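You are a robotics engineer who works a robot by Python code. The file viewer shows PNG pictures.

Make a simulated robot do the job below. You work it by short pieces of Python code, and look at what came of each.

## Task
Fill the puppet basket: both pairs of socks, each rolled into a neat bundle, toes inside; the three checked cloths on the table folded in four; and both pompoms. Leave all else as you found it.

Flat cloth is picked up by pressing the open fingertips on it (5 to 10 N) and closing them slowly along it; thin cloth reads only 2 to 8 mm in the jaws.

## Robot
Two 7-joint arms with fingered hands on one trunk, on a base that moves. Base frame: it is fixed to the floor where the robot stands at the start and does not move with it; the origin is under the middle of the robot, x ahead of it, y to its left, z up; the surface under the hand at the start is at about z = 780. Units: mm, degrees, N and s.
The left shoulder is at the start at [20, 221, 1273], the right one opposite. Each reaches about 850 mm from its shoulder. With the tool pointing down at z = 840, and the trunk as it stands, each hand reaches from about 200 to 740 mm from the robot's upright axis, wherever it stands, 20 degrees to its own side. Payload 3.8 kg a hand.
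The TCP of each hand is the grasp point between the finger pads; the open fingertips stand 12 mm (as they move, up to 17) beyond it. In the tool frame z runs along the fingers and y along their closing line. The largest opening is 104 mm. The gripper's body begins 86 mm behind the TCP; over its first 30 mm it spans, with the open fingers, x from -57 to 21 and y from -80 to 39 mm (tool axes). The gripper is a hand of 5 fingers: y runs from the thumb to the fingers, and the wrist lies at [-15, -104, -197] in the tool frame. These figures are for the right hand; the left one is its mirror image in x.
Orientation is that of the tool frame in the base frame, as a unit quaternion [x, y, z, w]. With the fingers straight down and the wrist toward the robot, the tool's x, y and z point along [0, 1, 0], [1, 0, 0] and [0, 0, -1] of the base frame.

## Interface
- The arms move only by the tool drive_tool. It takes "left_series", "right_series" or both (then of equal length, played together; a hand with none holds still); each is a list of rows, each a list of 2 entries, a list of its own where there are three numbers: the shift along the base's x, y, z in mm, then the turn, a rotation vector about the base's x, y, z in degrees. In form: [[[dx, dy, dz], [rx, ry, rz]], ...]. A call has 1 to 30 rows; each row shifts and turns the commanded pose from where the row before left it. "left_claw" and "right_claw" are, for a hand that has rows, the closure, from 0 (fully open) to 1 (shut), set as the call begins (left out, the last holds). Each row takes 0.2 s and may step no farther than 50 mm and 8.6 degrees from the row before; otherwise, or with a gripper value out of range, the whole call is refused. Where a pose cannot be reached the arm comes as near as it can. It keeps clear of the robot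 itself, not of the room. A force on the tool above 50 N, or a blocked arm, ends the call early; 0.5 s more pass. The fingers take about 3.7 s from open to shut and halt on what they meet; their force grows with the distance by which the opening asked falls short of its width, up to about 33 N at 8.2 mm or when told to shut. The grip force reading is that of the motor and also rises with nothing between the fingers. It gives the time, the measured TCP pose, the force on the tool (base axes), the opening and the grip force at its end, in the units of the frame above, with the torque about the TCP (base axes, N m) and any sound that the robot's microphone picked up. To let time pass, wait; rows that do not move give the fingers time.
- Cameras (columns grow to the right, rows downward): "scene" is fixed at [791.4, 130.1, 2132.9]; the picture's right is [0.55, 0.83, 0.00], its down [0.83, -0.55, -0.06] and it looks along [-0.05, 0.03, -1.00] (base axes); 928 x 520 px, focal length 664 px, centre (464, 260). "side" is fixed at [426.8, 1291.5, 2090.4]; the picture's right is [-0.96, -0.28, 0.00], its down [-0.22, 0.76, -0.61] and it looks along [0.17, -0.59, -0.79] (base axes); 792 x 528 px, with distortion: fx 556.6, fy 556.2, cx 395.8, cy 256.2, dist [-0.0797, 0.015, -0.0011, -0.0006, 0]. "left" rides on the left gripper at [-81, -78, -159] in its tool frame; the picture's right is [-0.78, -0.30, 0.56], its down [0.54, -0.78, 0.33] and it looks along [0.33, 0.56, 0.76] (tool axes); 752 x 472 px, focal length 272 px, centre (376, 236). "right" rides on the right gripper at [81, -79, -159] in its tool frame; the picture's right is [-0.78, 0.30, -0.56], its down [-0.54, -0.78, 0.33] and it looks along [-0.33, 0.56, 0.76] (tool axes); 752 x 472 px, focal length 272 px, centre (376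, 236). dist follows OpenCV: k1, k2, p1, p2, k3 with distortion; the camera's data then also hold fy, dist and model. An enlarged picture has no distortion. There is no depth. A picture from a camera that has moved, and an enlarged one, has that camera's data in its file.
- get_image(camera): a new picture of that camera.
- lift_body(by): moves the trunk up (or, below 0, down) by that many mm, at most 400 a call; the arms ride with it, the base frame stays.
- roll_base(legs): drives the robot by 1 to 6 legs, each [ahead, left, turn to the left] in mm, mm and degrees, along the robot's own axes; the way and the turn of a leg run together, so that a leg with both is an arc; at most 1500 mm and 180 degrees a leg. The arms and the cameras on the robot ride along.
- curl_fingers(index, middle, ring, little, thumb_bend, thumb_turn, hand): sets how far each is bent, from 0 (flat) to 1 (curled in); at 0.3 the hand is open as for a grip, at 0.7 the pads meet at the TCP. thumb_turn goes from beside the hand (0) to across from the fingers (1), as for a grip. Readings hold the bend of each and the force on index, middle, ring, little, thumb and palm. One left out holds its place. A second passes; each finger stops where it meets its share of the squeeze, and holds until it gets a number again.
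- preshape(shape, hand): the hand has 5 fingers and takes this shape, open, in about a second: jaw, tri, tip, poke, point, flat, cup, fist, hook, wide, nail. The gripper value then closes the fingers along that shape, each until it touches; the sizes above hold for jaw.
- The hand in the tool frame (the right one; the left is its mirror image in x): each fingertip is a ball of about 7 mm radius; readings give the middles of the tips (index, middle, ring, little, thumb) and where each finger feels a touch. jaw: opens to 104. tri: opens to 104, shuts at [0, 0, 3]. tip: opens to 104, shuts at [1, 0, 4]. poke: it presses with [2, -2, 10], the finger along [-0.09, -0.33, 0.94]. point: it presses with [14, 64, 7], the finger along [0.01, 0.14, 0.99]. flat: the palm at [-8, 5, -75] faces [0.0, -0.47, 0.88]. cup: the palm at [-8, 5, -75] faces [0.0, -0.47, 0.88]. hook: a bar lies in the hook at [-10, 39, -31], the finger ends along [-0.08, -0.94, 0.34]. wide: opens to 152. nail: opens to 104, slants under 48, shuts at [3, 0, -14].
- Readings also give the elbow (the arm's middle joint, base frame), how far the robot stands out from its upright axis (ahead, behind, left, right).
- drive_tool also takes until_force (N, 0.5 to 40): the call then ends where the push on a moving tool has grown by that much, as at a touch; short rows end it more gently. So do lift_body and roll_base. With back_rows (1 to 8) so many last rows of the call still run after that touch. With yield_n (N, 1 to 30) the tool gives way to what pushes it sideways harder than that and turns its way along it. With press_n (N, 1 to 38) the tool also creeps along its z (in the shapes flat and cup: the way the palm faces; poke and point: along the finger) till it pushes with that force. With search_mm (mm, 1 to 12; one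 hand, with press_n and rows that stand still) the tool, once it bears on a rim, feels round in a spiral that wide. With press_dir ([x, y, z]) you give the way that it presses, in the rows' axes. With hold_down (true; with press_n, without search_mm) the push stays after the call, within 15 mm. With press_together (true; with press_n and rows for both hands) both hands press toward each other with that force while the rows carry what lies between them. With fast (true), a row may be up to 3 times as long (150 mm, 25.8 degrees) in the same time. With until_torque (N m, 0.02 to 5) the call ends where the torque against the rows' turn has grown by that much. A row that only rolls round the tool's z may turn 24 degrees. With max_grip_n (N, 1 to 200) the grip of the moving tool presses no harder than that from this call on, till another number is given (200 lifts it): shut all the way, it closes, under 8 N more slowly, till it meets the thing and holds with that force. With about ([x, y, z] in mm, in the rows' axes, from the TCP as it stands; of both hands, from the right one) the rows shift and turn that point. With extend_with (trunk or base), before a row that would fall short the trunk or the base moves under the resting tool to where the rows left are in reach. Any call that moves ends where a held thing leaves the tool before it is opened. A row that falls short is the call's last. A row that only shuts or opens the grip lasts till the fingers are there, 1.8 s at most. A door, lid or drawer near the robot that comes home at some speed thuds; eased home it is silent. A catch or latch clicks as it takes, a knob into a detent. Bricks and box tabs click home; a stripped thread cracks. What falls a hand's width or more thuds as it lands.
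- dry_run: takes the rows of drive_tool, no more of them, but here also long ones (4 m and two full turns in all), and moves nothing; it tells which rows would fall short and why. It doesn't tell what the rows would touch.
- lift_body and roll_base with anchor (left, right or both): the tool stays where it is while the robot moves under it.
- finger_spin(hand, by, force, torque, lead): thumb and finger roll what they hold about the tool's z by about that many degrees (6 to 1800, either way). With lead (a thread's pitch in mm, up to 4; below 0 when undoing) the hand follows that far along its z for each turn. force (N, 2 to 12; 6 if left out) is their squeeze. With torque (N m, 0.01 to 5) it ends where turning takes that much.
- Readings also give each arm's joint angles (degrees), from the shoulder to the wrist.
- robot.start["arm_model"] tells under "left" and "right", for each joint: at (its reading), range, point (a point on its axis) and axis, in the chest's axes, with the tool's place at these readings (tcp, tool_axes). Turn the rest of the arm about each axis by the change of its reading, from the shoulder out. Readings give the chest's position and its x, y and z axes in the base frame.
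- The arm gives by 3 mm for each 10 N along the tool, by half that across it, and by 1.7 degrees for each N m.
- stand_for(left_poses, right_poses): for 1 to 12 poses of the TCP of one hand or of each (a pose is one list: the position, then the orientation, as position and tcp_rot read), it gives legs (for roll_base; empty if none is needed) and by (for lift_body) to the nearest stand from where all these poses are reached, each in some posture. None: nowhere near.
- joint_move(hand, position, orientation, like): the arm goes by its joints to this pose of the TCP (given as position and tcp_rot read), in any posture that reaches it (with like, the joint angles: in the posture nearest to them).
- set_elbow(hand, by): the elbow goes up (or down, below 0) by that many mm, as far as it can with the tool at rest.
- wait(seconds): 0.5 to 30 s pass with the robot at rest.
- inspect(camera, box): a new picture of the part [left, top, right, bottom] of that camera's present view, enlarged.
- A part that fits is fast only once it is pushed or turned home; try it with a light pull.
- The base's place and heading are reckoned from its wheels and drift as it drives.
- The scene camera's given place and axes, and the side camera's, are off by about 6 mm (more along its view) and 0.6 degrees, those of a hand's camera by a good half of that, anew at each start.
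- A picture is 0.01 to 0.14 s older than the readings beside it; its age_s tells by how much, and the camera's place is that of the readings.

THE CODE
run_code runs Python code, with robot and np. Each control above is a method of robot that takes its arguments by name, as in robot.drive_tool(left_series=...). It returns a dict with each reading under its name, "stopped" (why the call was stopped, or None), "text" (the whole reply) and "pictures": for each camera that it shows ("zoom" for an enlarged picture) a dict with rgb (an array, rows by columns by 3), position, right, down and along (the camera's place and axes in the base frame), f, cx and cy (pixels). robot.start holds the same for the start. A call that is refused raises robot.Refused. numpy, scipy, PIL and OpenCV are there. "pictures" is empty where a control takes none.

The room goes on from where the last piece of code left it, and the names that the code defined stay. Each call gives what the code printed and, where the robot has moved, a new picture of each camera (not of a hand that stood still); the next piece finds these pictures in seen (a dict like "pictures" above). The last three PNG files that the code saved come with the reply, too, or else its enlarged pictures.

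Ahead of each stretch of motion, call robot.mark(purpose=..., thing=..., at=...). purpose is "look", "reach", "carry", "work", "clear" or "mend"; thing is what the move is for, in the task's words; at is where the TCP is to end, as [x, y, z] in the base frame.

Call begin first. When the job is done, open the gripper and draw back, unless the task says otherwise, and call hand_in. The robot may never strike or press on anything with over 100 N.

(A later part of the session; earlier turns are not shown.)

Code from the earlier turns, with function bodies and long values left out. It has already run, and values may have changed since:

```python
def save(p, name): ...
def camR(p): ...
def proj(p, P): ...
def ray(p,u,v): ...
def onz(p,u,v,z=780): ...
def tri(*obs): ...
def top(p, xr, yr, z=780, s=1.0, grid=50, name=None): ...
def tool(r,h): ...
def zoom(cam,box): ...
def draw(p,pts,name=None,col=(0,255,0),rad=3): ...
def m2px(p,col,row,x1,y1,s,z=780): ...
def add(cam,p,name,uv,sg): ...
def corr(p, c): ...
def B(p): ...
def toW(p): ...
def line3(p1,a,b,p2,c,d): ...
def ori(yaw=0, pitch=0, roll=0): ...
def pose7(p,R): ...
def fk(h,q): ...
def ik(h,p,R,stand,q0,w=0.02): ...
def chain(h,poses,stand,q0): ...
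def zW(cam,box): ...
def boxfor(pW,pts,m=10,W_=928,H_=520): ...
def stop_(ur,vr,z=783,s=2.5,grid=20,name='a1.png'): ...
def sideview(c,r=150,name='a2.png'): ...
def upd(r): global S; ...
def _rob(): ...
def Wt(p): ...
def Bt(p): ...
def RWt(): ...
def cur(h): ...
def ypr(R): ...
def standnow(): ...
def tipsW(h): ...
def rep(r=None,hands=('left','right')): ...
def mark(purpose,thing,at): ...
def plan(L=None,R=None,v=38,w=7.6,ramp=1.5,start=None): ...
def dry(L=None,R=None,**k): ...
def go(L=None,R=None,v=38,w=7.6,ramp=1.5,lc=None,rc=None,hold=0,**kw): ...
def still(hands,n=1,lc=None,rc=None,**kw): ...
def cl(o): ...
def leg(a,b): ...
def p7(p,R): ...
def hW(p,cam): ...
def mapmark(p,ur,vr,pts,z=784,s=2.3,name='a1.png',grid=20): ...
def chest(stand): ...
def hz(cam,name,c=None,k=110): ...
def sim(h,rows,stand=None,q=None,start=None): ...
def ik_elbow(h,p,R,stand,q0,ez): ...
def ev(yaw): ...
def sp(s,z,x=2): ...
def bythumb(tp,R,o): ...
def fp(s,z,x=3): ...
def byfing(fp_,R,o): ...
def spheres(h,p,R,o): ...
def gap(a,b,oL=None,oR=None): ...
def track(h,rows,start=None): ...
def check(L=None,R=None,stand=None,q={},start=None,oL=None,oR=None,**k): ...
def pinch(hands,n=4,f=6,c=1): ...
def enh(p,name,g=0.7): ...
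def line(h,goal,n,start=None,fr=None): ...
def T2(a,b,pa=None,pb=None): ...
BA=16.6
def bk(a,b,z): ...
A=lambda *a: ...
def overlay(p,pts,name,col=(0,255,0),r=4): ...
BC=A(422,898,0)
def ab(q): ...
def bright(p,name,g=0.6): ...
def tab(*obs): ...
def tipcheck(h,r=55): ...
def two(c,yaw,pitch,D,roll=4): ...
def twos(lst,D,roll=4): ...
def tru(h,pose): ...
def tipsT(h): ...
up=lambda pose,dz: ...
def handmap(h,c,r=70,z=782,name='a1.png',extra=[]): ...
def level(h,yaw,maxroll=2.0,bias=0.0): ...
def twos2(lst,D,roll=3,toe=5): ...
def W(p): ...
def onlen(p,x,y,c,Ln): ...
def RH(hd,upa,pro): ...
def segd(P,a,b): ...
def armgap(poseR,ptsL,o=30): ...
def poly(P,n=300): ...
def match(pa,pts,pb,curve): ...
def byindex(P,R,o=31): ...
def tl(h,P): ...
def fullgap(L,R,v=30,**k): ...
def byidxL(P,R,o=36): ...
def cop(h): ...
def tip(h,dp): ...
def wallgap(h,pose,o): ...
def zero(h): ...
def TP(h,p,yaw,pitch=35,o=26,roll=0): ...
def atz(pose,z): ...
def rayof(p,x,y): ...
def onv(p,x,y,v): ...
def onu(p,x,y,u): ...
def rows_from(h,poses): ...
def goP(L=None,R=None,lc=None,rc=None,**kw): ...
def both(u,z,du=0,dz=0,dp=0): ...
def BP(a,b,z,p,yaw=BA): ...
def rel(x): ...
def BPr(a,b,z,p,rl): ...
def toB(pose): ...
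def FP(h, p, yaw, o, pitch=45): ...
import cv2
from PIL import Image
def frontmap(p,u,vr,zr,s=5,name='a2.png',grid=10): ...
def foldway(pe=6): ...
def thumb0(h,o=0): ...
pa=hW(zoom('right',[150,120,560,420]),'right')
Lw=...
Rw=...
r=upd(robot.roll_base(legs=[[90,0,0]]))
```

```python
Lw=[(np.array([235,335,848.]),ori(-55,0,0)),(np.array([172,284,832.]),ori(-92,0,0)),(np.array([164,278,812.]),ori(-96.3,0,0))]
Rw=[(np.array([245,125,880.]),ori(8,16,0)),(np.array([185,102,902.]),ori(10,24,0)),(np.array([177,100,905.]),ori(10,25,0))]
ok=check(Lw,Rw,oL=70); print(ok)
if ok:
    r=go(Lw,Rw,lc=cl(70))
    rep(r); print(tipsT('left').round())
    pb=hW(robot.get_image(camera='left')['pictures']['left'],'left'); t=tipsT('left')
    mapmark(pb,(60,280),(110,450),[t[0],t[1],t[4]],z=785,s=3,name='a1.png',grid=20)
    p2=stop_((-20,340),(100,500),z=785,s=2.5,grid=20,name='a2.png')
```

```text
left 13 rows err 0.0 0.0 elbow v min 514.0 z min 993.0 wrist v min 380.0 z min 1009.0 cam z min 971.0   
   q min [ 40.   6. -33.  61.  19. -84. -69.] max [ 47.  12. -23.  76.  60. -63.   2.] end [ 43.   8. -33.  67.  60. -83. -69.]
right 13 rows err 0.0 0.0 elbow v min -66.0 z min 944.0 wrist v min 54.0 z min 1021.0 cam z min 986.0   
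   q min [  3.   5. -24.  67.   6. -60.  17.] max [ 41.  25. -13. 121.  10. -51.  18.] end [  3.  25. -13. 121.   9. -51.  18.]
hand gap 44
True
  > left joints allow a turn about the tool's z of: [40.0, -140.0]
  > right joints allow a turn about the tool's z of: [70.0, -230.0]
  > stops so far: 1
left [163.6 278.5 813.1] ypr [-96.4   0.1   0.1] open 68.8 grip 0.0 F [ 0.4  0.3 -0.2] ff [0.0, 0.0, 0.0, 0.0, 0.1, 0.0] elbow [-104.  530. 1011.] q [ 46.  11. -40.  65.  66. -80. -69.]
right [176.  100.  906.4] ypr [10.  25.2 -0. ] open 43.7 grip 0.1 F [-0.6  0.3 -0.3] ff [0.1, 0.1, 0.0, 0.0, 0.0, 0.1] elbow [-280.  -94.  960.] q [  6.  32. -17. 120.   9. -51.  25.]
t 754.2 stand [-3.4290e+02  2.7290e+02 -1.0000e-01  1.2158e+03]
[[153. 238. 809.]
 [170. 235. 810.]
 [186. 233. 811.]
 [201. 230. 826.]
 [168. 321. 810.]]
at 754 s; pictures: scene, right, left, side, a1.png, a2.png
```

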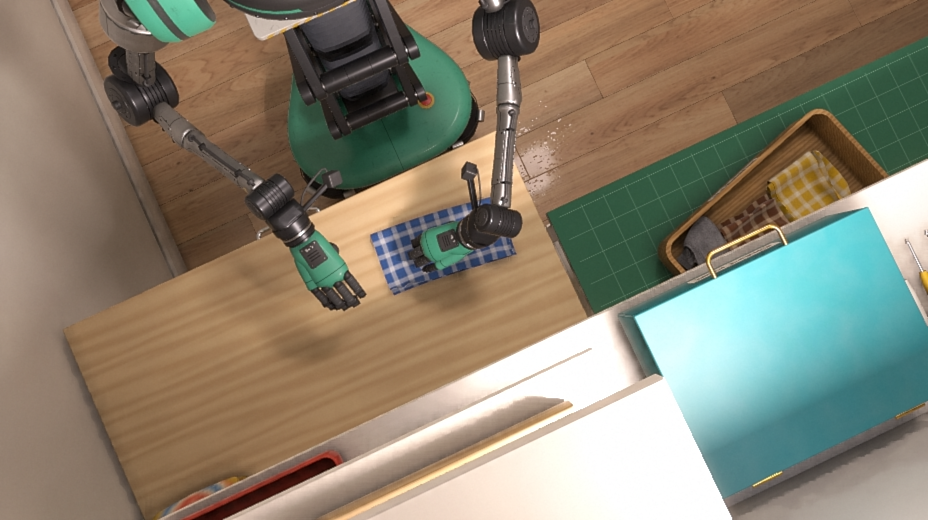

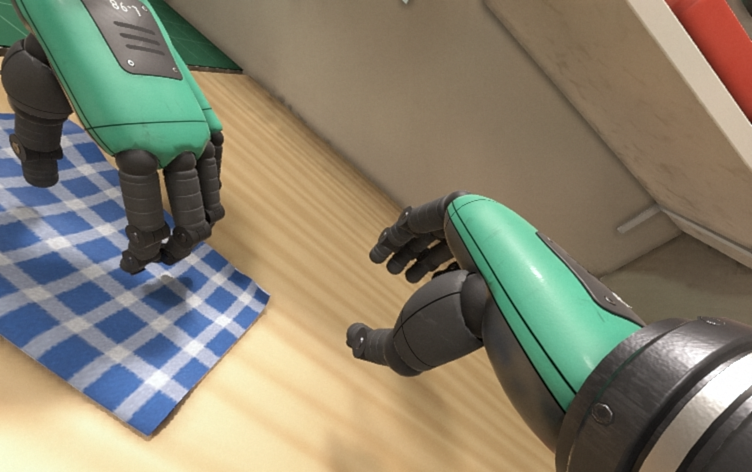

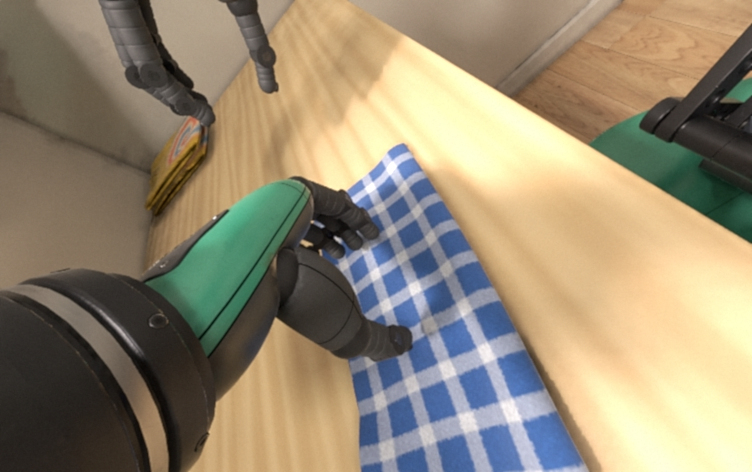

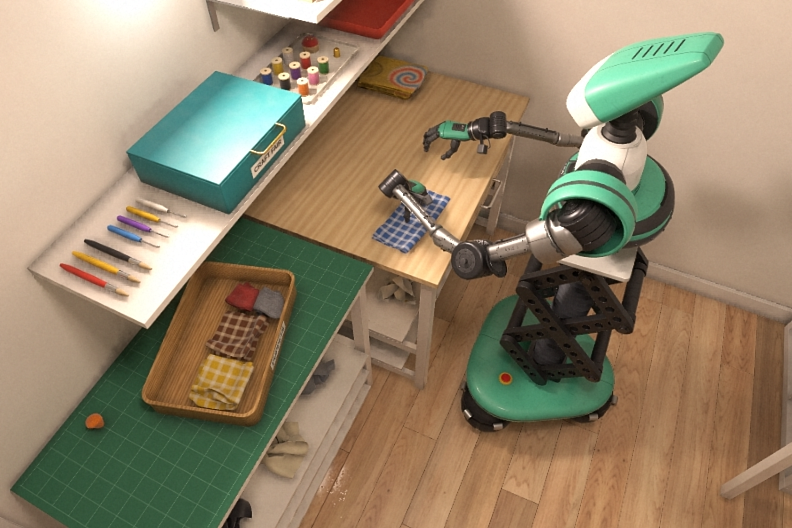

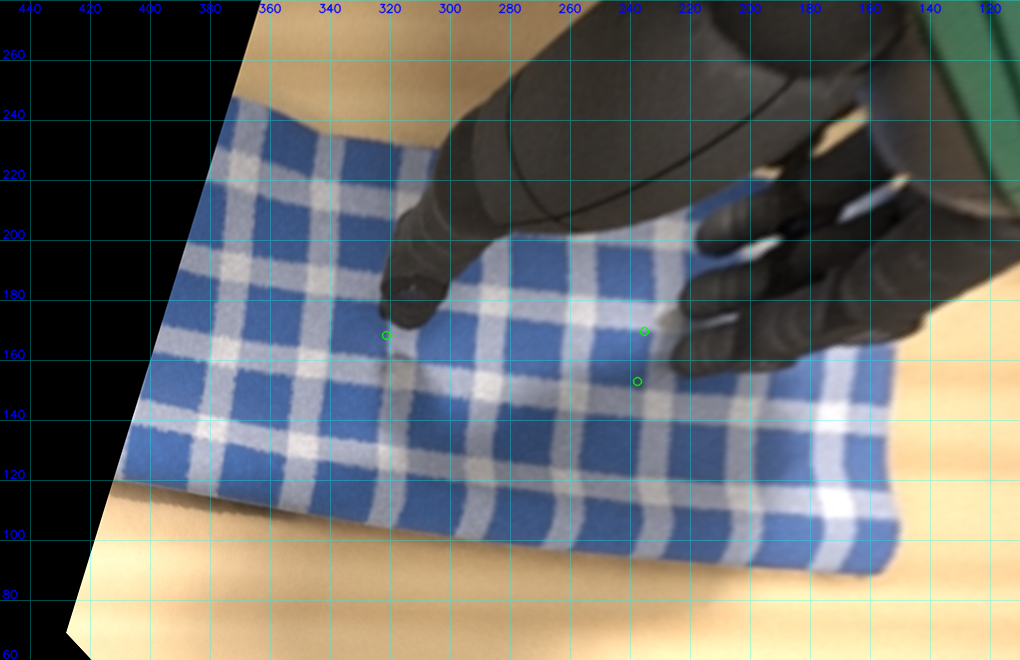

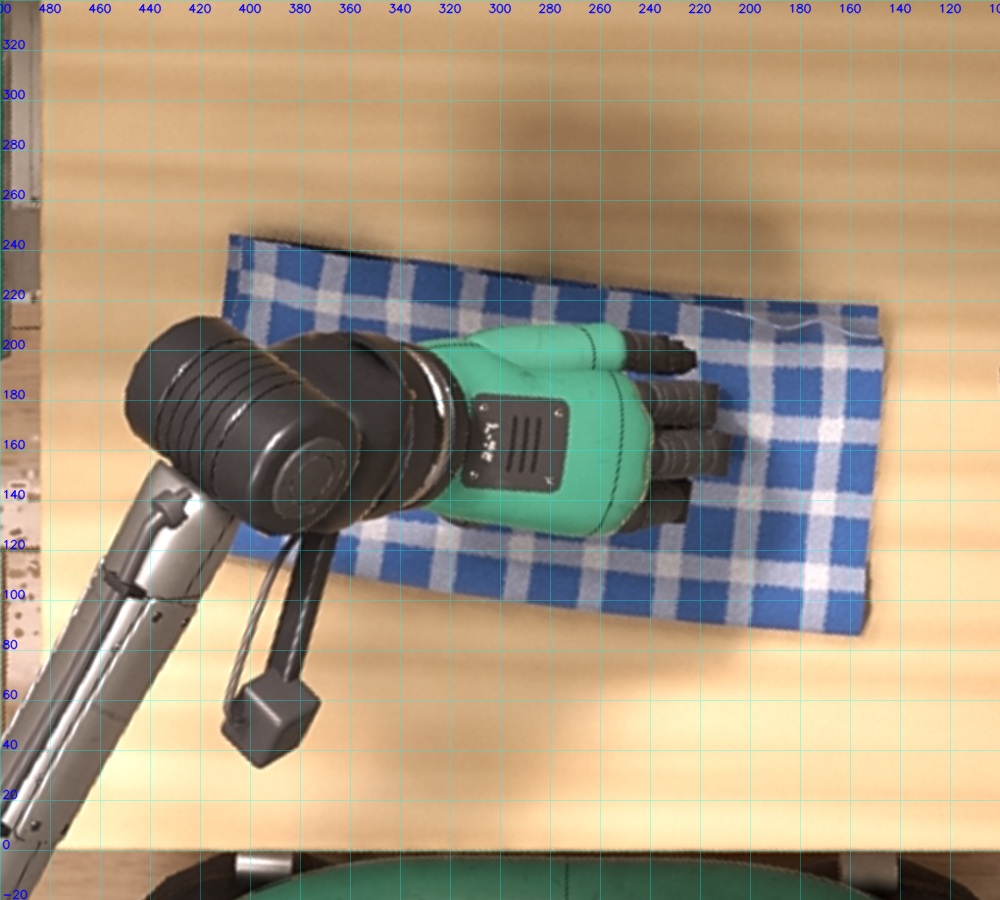

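```python
r=go([(np.array([164,278,797.]),ori(-96.3,0,0))],None,v=10)
zero('left')
r=still(['left'],5,press_n=7,press_dir=[0,0,-1],hold_down=True)
rep(r,['left']); cop('left')
q1=hz('left','a1.png',c=(385,285),k=90)
```

```text
> left joints allow a turn about the tool's z of: [30.0, -130.0]
  > stops so far: 1
left [164.1 277.  791. ] ypr [-96.3   0.4   0.3] open 69.2 grip 0.2 F [-0.2  1.1  7.6] ff [0.1, 0.1, 0.0, 0.0, 0.1, 0.0] elbow [-107.  523. 1008.] q [ 45.  10. -40.  61.  66. -77. -72.]
t 756.7 stand [-3.4300e+02  2.7300e+02 -1.0000e-01  1.2162e+03]
left F [-0.1  0.5  7.8] T [-0.06  0.   -0.03] cop u,v 0 -8 tips z [787.1 787.5 789.6 804.2 787.6]
at 757 s; pictures: scene, left, side, a1.png
```

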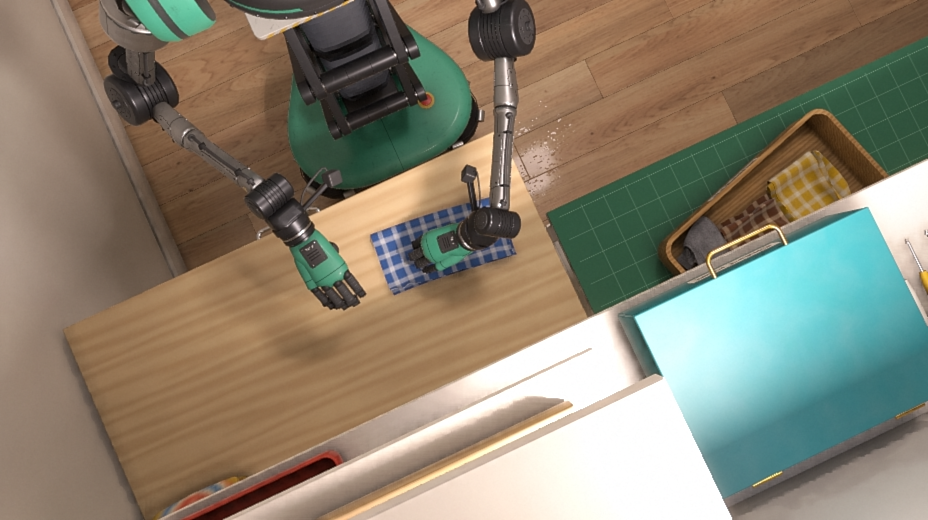

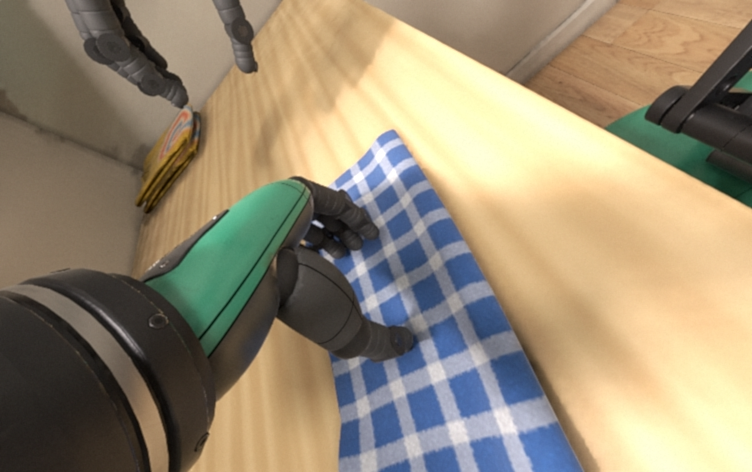

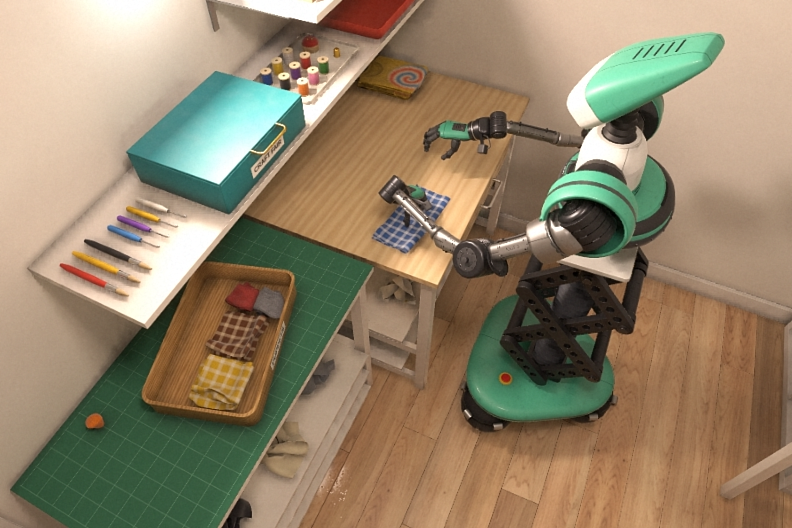

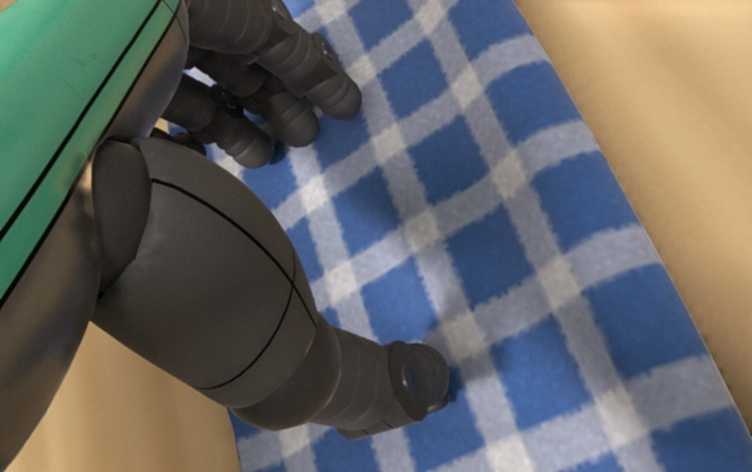

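```python
mark('work','blue checked cloth',(164,277,925))
r=still(['left'],14,lc=1,press_n=7,press_dir=[0,0,-1])
rep(r,['left'])
q1=hz('left','a1.png',c=(385,285),k=110)
p2=stop_((40,300),(120,460),z=785,s=2.8,grid=20,name='a2.png')
q3=hz('right','a3.png',c=(160,230),k=100)
```

```text
> left joints allow a turn about the tool's z of: [30.0, -130.0]
  > stops so far: 1
left [164.6 276.3 793.1] ypr [-96.3   0.3   0.4] open 0.0 grip 32.2 F [ 1.3 -0.3  7.1] ff [0.0, 0.0, 0.0, 0.0, 0.1, 0.0] elbow [-106.  524. 1009.] q [ 46.  10. -40.  62.  66. -77. -72.]
t 763.1 stand [-3.4290e+02  2.7290e+02 -1.0000e-01  1.2161e+03]
at 763 s; pictures: scene, left, side, a1.png, a2.png, a3.png
```

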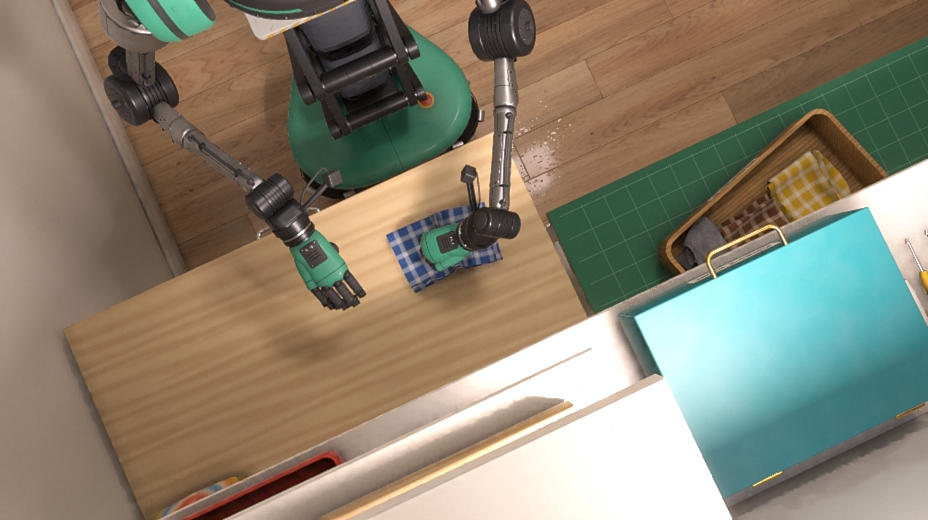

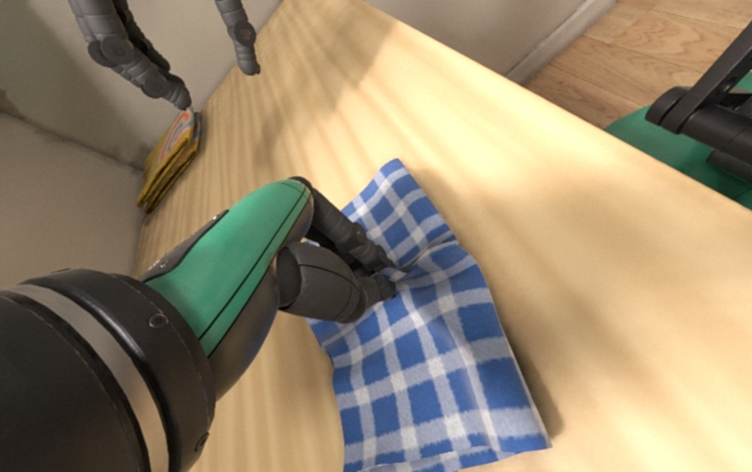

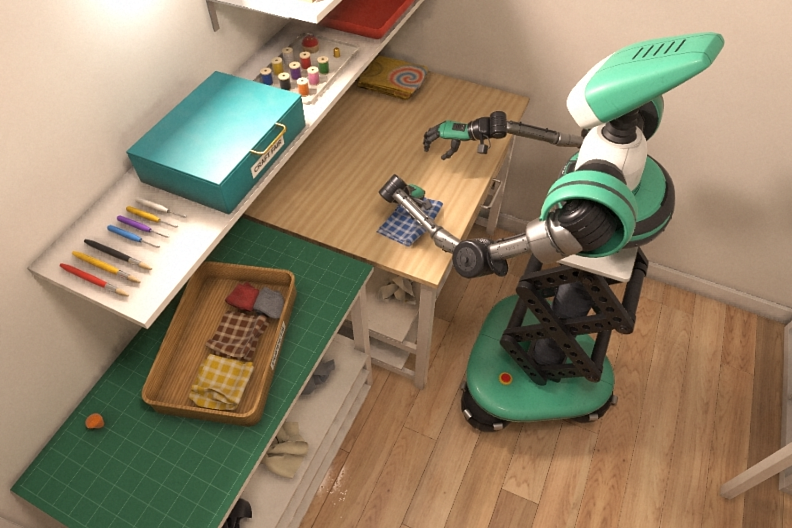

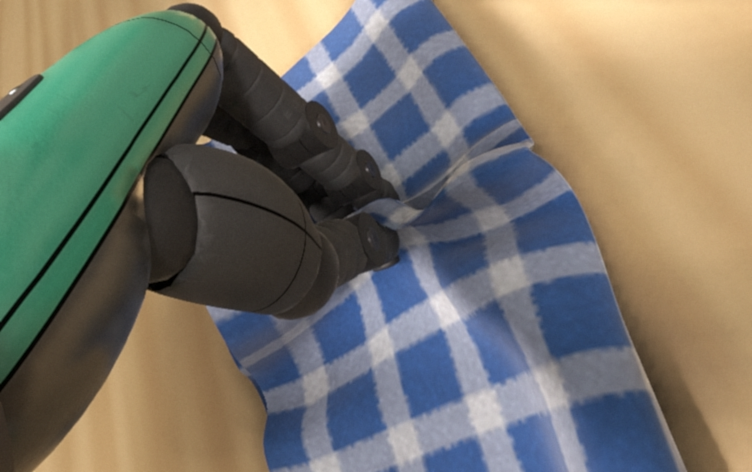

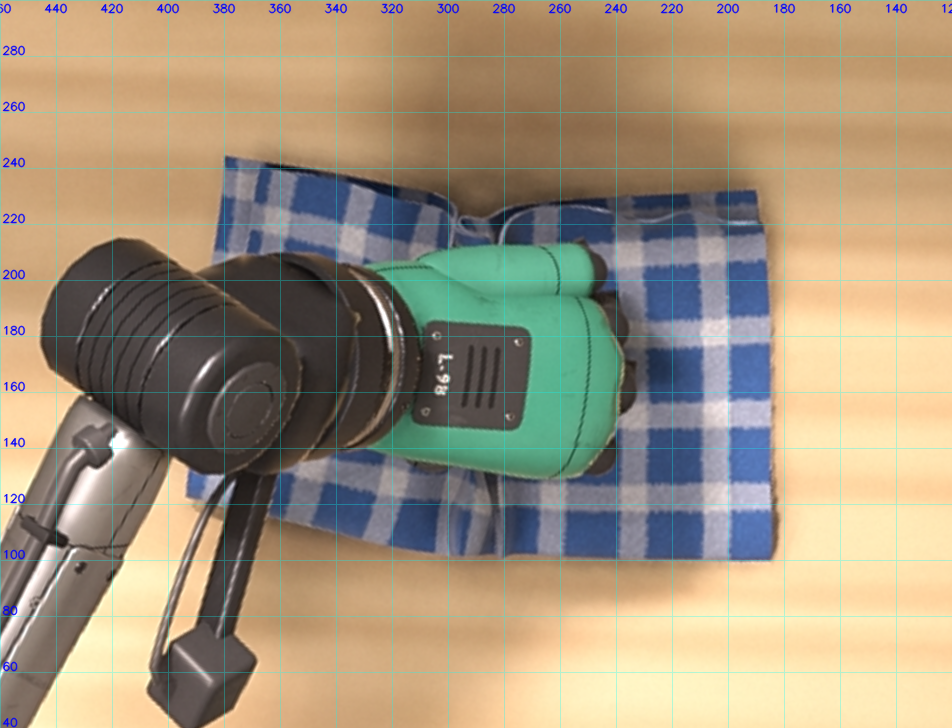

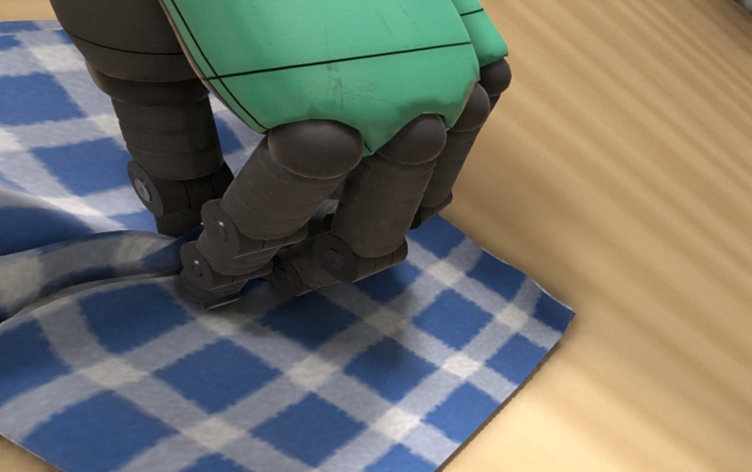

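```python
p,Rr=cur('left')
Lw=[(p+[0,0,25],Rr),(p+[0,0,135],Rr)]
print(check(Lw,None))
r=go(Lw,None,v=[10,22])
rep(r,['left'])
q1=hz('left','a1.png',c=(420,300),k=130)
p3=sideview((165,280,860),110,'a2.png')
q3=hz('right','a3.png',c=(180,150),k=110)
```

```text
left 6 rows err 0.0 0.0 elbow v min 530.0 z min 1006.0 wrist v min 380.0 z min 1000.0 cam z min 961.0   
   q min [ 45.  11. -40.  66.  66. -90. -69.] max [ 51.  13. -37.  79.  69. -78. -56.] end [ 51.  13. -37.  79.  69. -90. -56.]
hand gap 102
True
  > left joints allow a turn about the tool's z of: [60.0, -150.0]
  > stops so far: 1
left [163.7 277.8 924.7] ypr [-96.2   0.   -0.2] open 0.0 grip 33.1 F [-0.   0.3 -0.5] ff [0.0, 0.0, 0.0, 0.0, 0.1, 0.1] elbow [ -84.  539. 1036.] q [ 52.  12. -37.  76.  69. -91. -57.]
t 765.3 stand [-3.4290e+02  2.7290e+02 -1.0000e-01  1.2163e+03]
at 766 s; pictures: scene, left, side, a1.png, a2.png, a3.png
```

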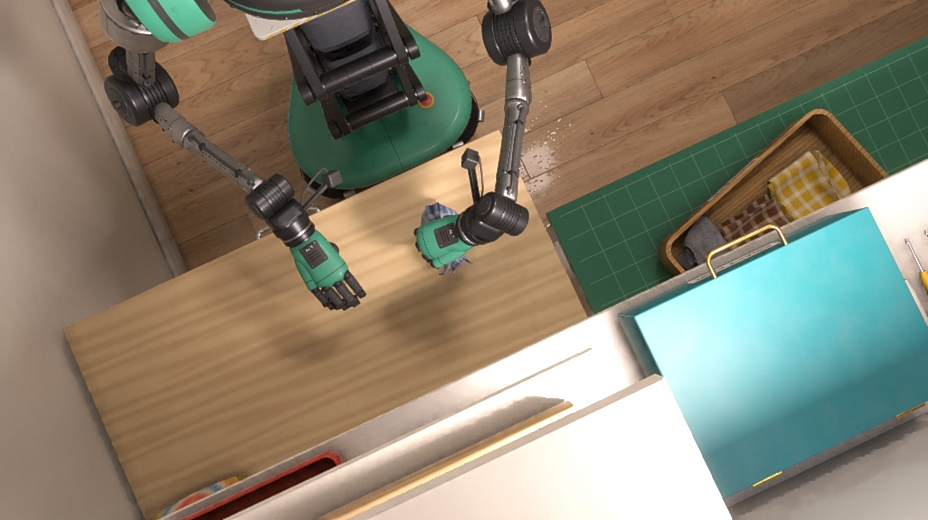

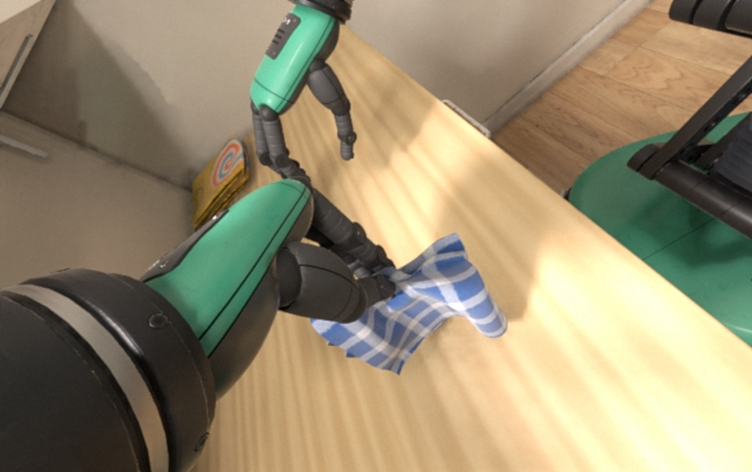

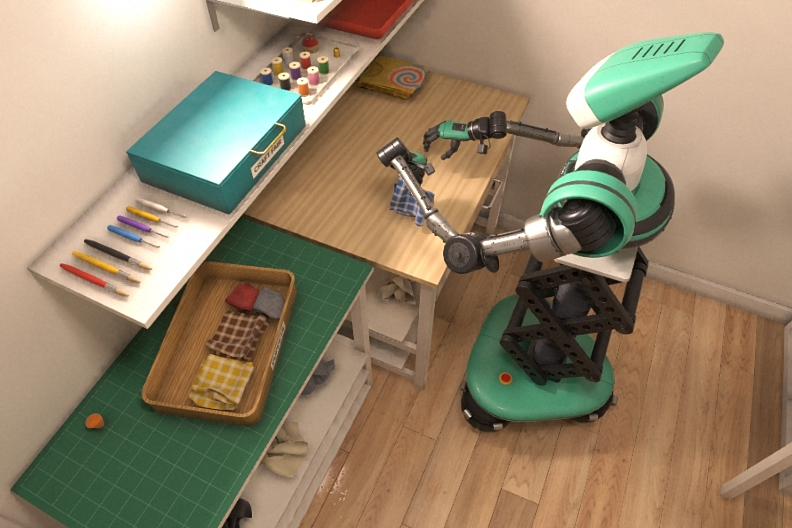

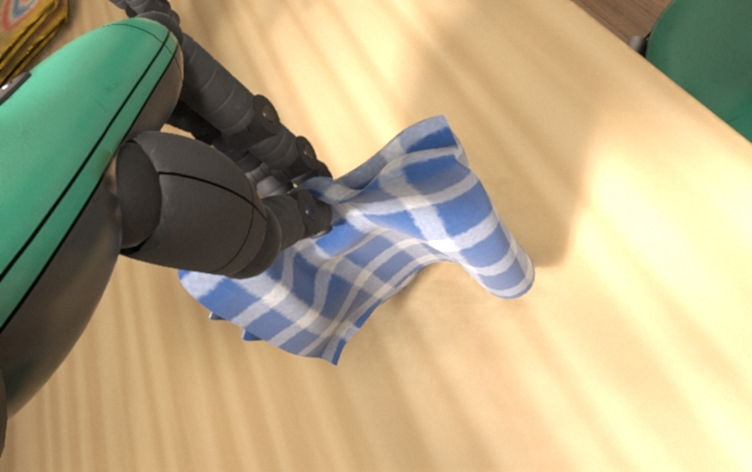

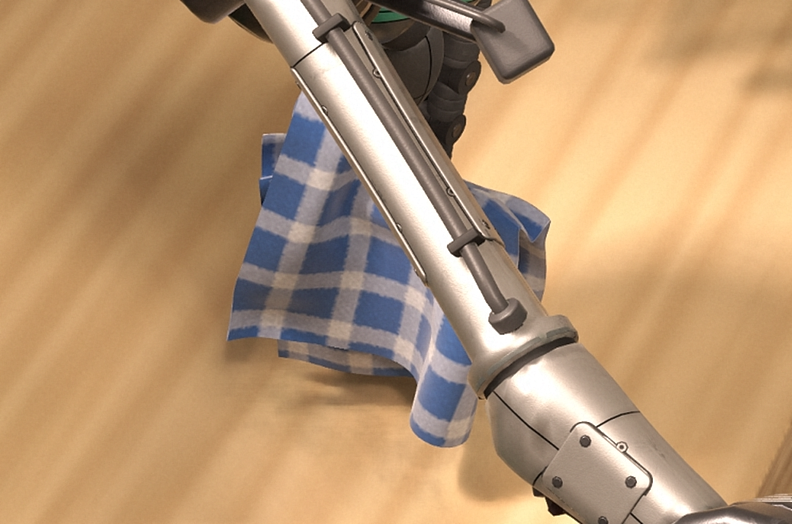

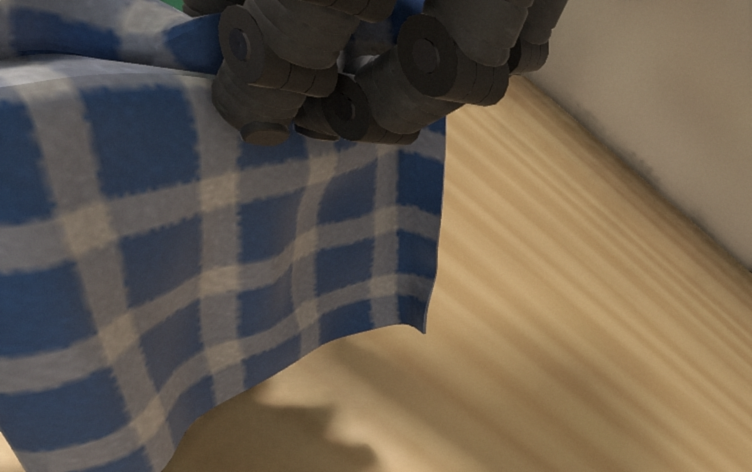

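```python
q3=hz('right','a1.png',c=(185,180),k=115)
pR=hW(robot.get_image(camera='right')['pictures']['right'],'right'); save(pR,'a2.png')
p3=sideview(bk(0,0,800),200,'a3.png')
```

```text
at 766 s; pictures: a1.png, a2.png, a3.png
```

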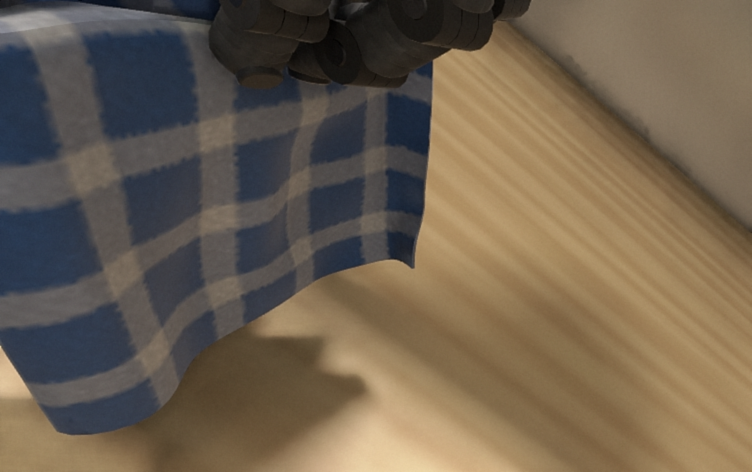

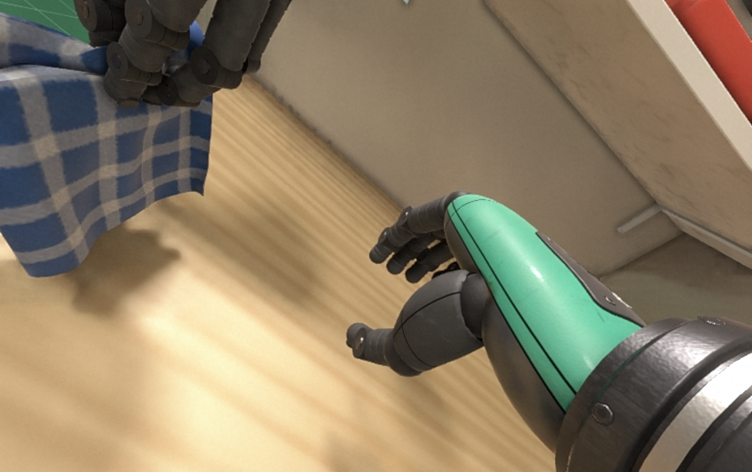

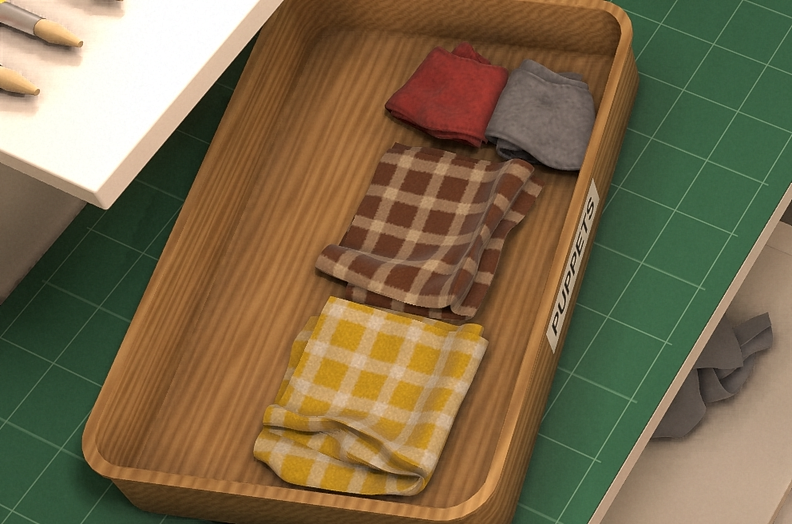

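```python
s0=np.array(standnow()[:3]); sh=np.array([-205-s0[0],790-s0[1],0])
bb=-22
cp=BP(-70,bb,1000,26); cp=(cp[0]-sh,cp[1])
Lw=[(np.array([195,312,968.]),ori(-40,10,0)),cp]
ok=check(Lw,None,w=6); print(ok)
if ok:
    mark('carry','blue checked cloth',bk(-45,bb,823))
    r=go(Lw,None,w=6)
    if not r['stopped']:
        legs=[leg(s0,(-297,640,0)),leg((-297,640,0),(-205,790,0))]; print(legs)
        r=upd(robot.roll_base(legs=legs))
    rep(r)
    p3=sideview(bk(-20,0,860),200,'a3.png')
    q1=hz('left','a1.png',c=(440,300),k=150)
    q2=hz('right','a2.png',c=(185,130),k=115)
```

```text
left 21 rows err 0.0 0.0 elbow v min 497.0 z min 959.0 wrist v min 303.0 z min 1123.0 cam z min 1085.0   
   q min [ 29.   4. -36.  79. -30. -90. -54.] max [ 51.  19. -27. 114.  68. -76.  46.] end [ 31.   4. -36. 109. -30. -86.  46.]
hand gap 92
True
[[45.6, 367.1, 0.1], [92.0, 150.0, 0.0]]
  > stops so far: 1
left [362.2 852.3 999.7] ypr [16.8 26.1  0.3] open 0.0 grip 32.8 F [-0.5 -1.1 -1.4] ff [0.0, 0.0, 0.1, 0.1, 0.0, 0.0] elbow [   3. 1046.  985.] q [ 38.  12. -44. 107. -22. -90.  55.]
right [315.1 612.6 906.1] ypr [10.2 25.  -0. ] open 43.7 grip 0.0 F [-0.7  0.4 -0.4] ff [0.1, 0.1, 0.0, 0.0, 0.0, 0.0] elbow [-140.  418.  960.] q [  6.  32. -17. 120.   9. -51.  25.]
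t 775.1 stand [-2.1090e+02  7.8750e+02  1.0000e-01  1.2157e+03]
at 776 s; pictures: scene, right, left, side, a3.png, a1.png, a2.png
```

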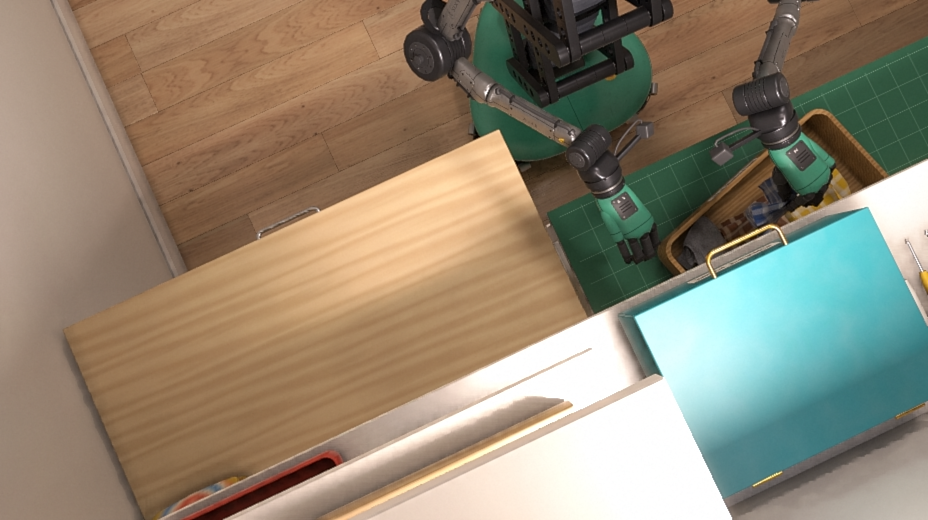

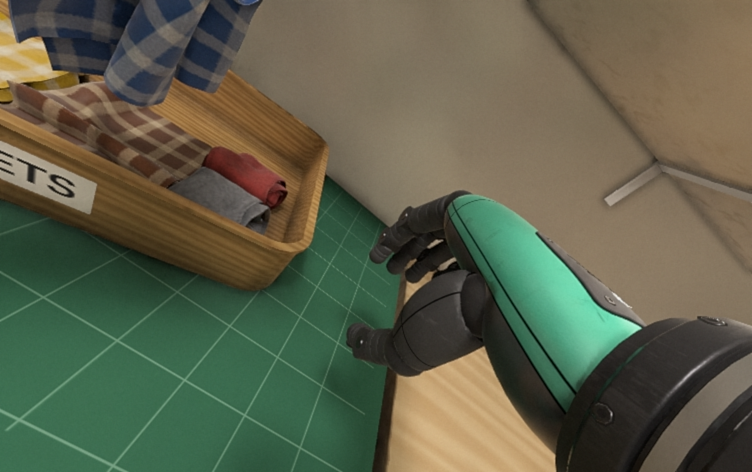

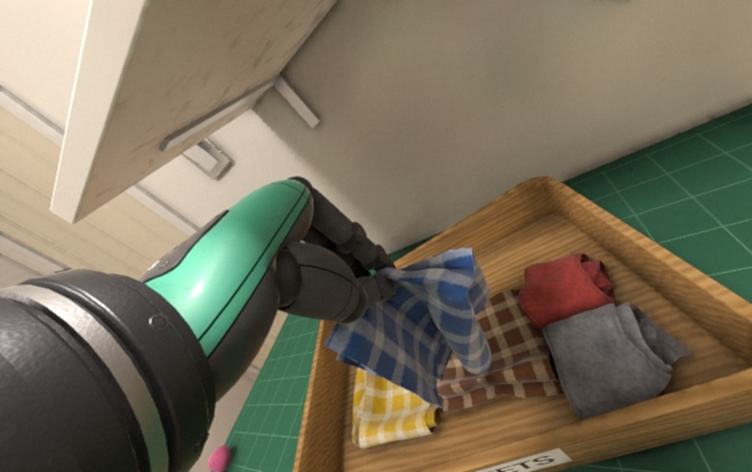

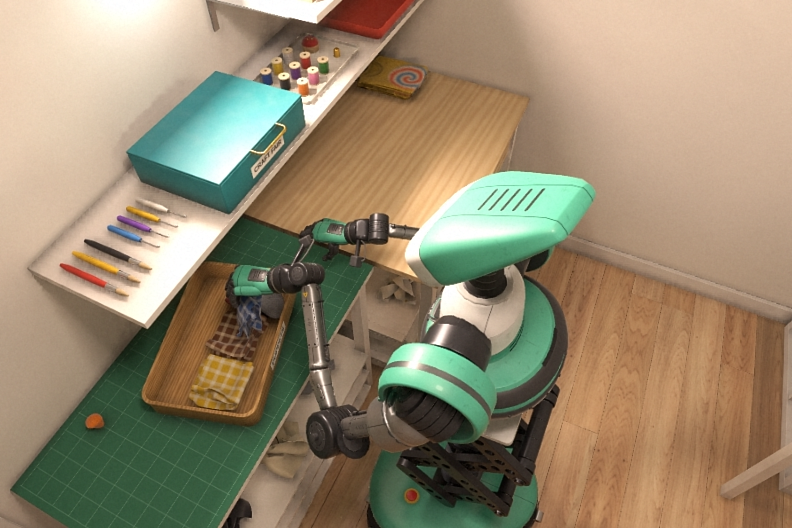

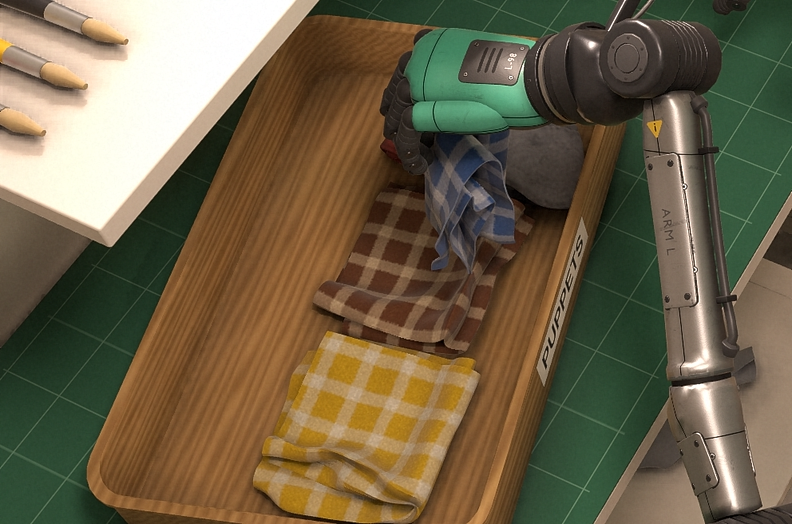

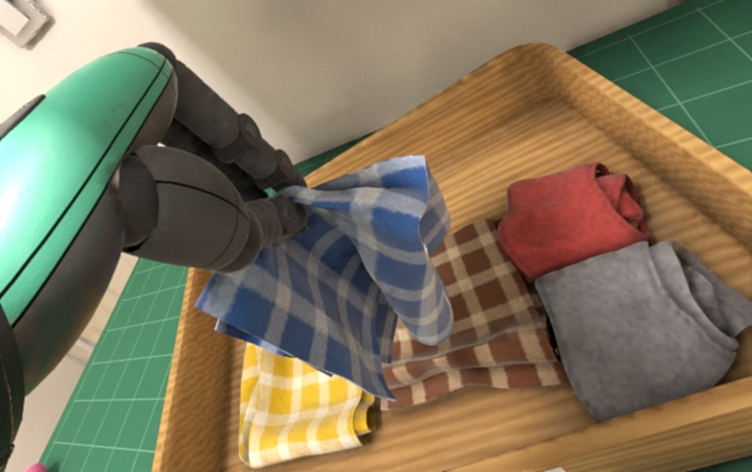

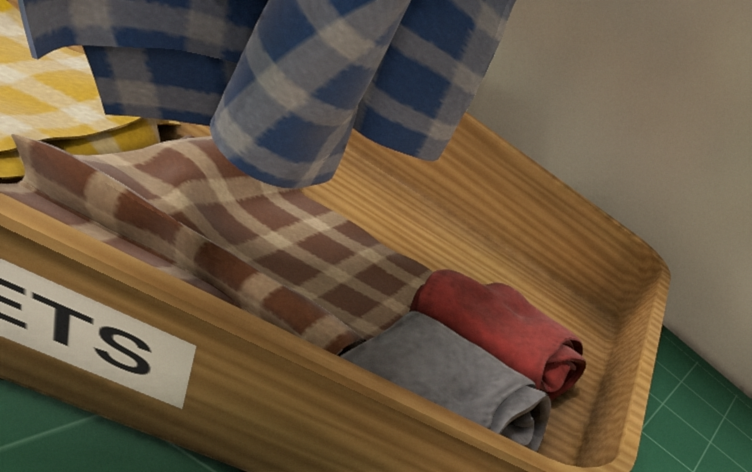

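```python
def basketmap(p,z,name,ar=(-150,150),br=(-220,220),s=2.2,gain=1.0):
    aa=np.arange(ar[1],ar[0],-1/s); bs=np.arange(br[1],br[0],-1/s); AA,BB=np.meshgrid(aa,bs,indexing='ij')
    ea,eb=ev(BA); P=BC+AA[...,None]*ea+BB[...,None]*eb+np.array([0,0,z])
    uv=np.nan_to_num(proj(p,P),nan=-1e4)
    im=cv2.remap(np.asarray(p['rgb']).astype(np.uint8),uv[...,0].astype(np.float32),uv[...,1].astype(np.float32),cv2.INTER_CUBIC)
    im=np.ascontiguousarray(np.clip(im*gain,0,255).astype(np.uint8)); ov=im.copy()
    for a_ in range(int(np.ceil(ar[0]/20))*20,ar[1],20):
        y=int((ar[1]-a_)*s); cv2.line(ov,(0,y),(im.shape[1],y),(0,255,255),1)
    for b_ in range(int(np.ceil(br[0]/20))*20,br[1],20):
        x=int((br[1]-b_)*s); cv2.line(ov,(x,0),(x,im.shape[0]),(0,255,255),1)
    im=cv2.addWeighted(ov,0.22,im,0.78,0)
    for a_ in range(int(np.ceil(ar[0]/20))*20,ar[1],20): cv2.putText(im,str(a_),(2,int((ar[1]-a_)*s)-2),0,0.38,(255,255,255),1,cv2.LINE_AA)
    for b_ in range(int(np.ceil(br[0]/20))*20,br[1],20): cv2.putText(im,str(b_),(int((br[1]-b_)*s)-12,12),0,0.38,(255,255,255),1,cv2.LINE_AA)
    Image.fromarray(im).save(name)
pb=hW(robot.get_image(camera='left')['pictures']['left'],'left')
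basketmap(pb,852,'a1.png'); basketmap(p3,852,'a2.png'); basketmap(pb,800,'a3.png')
print(ab(cur('left')[0]))
```

```text
[ -70.  -27. 1000.]
at 777 s; pictures: a1.png, a2.png, a3.png
```

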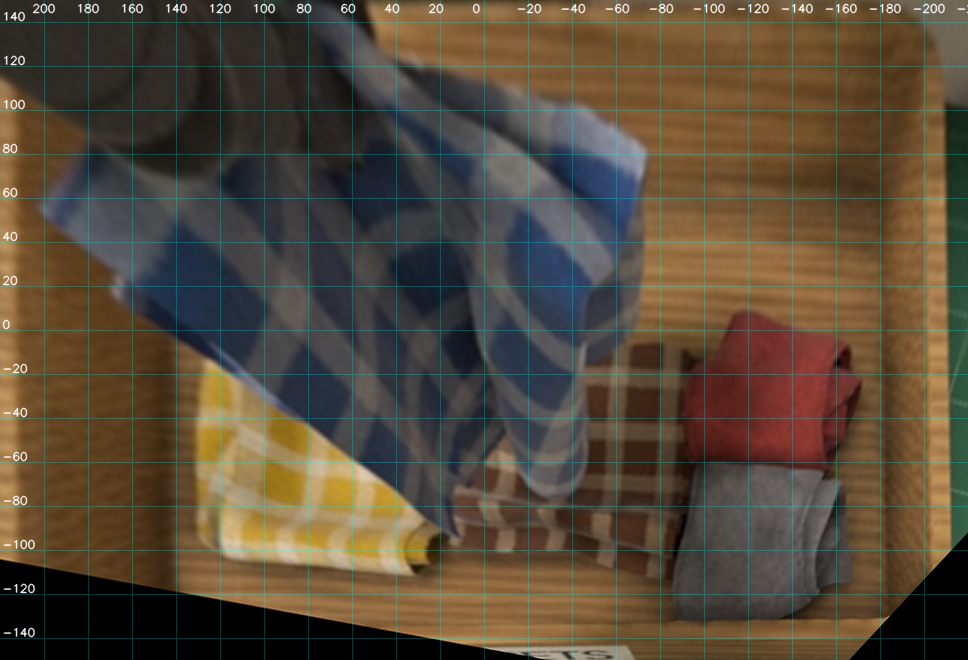

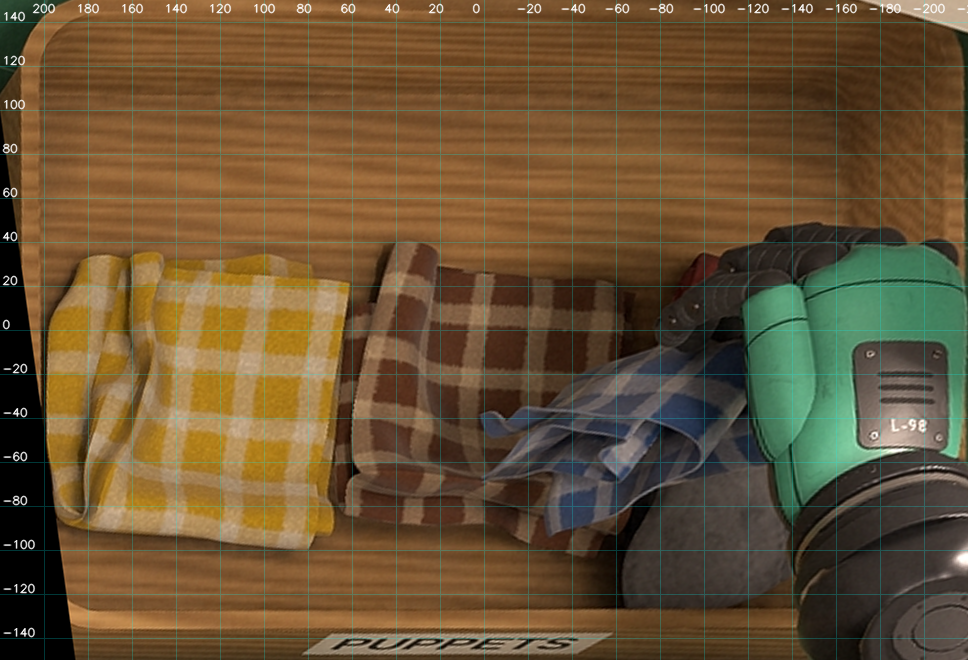

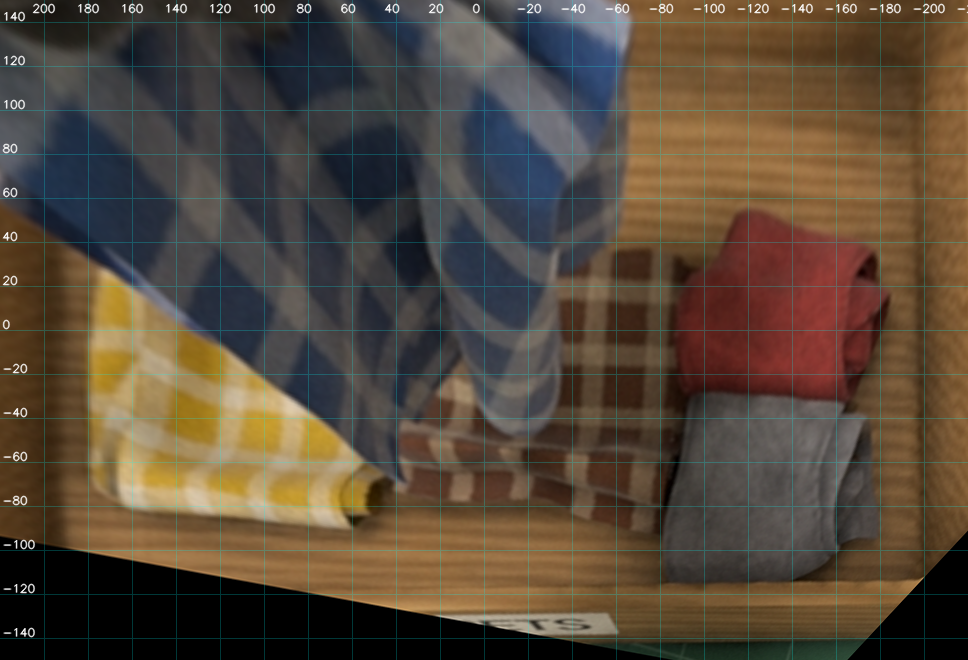

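```python
bb=-26
Lw=[BP(a_,bb,z_,p_) for a_,z_,p_ in[(-5,966,20),(66,934,14),(92,909,9),(66,893,7),(30,883,8)]]
ok=check(Lw,None,v=[30,26,16,14,14]); print(ok)
if ok:
    r=go(Lw,None,v=[30,26,16,14,14])
    rep(r,['left'])
    p3=sideview(bk(30,-20,840),130,'a3.png')
    q1=hz('left','a1.png',c=(420,300),k=130)
    q2=hz('right','a2.png',c=(200,115),k=100)
```

```text
left 15 rows err 0.0 0.0 elbow v min 998.0 z min 986.0 wrist v min 817.0 z min 1064.0 cam z min 1029.0 SHELF!  
   q min [ 39.   1. -43.  48. -21. -89.  46.] max [ 61.  11. -34. 105.  -3. -64.  55.] end [ 48.   5. -36.  68.  -6. -72.  50.]
hand gap 99
False
at 777 s; pictures: none, as the robot has not moved
```

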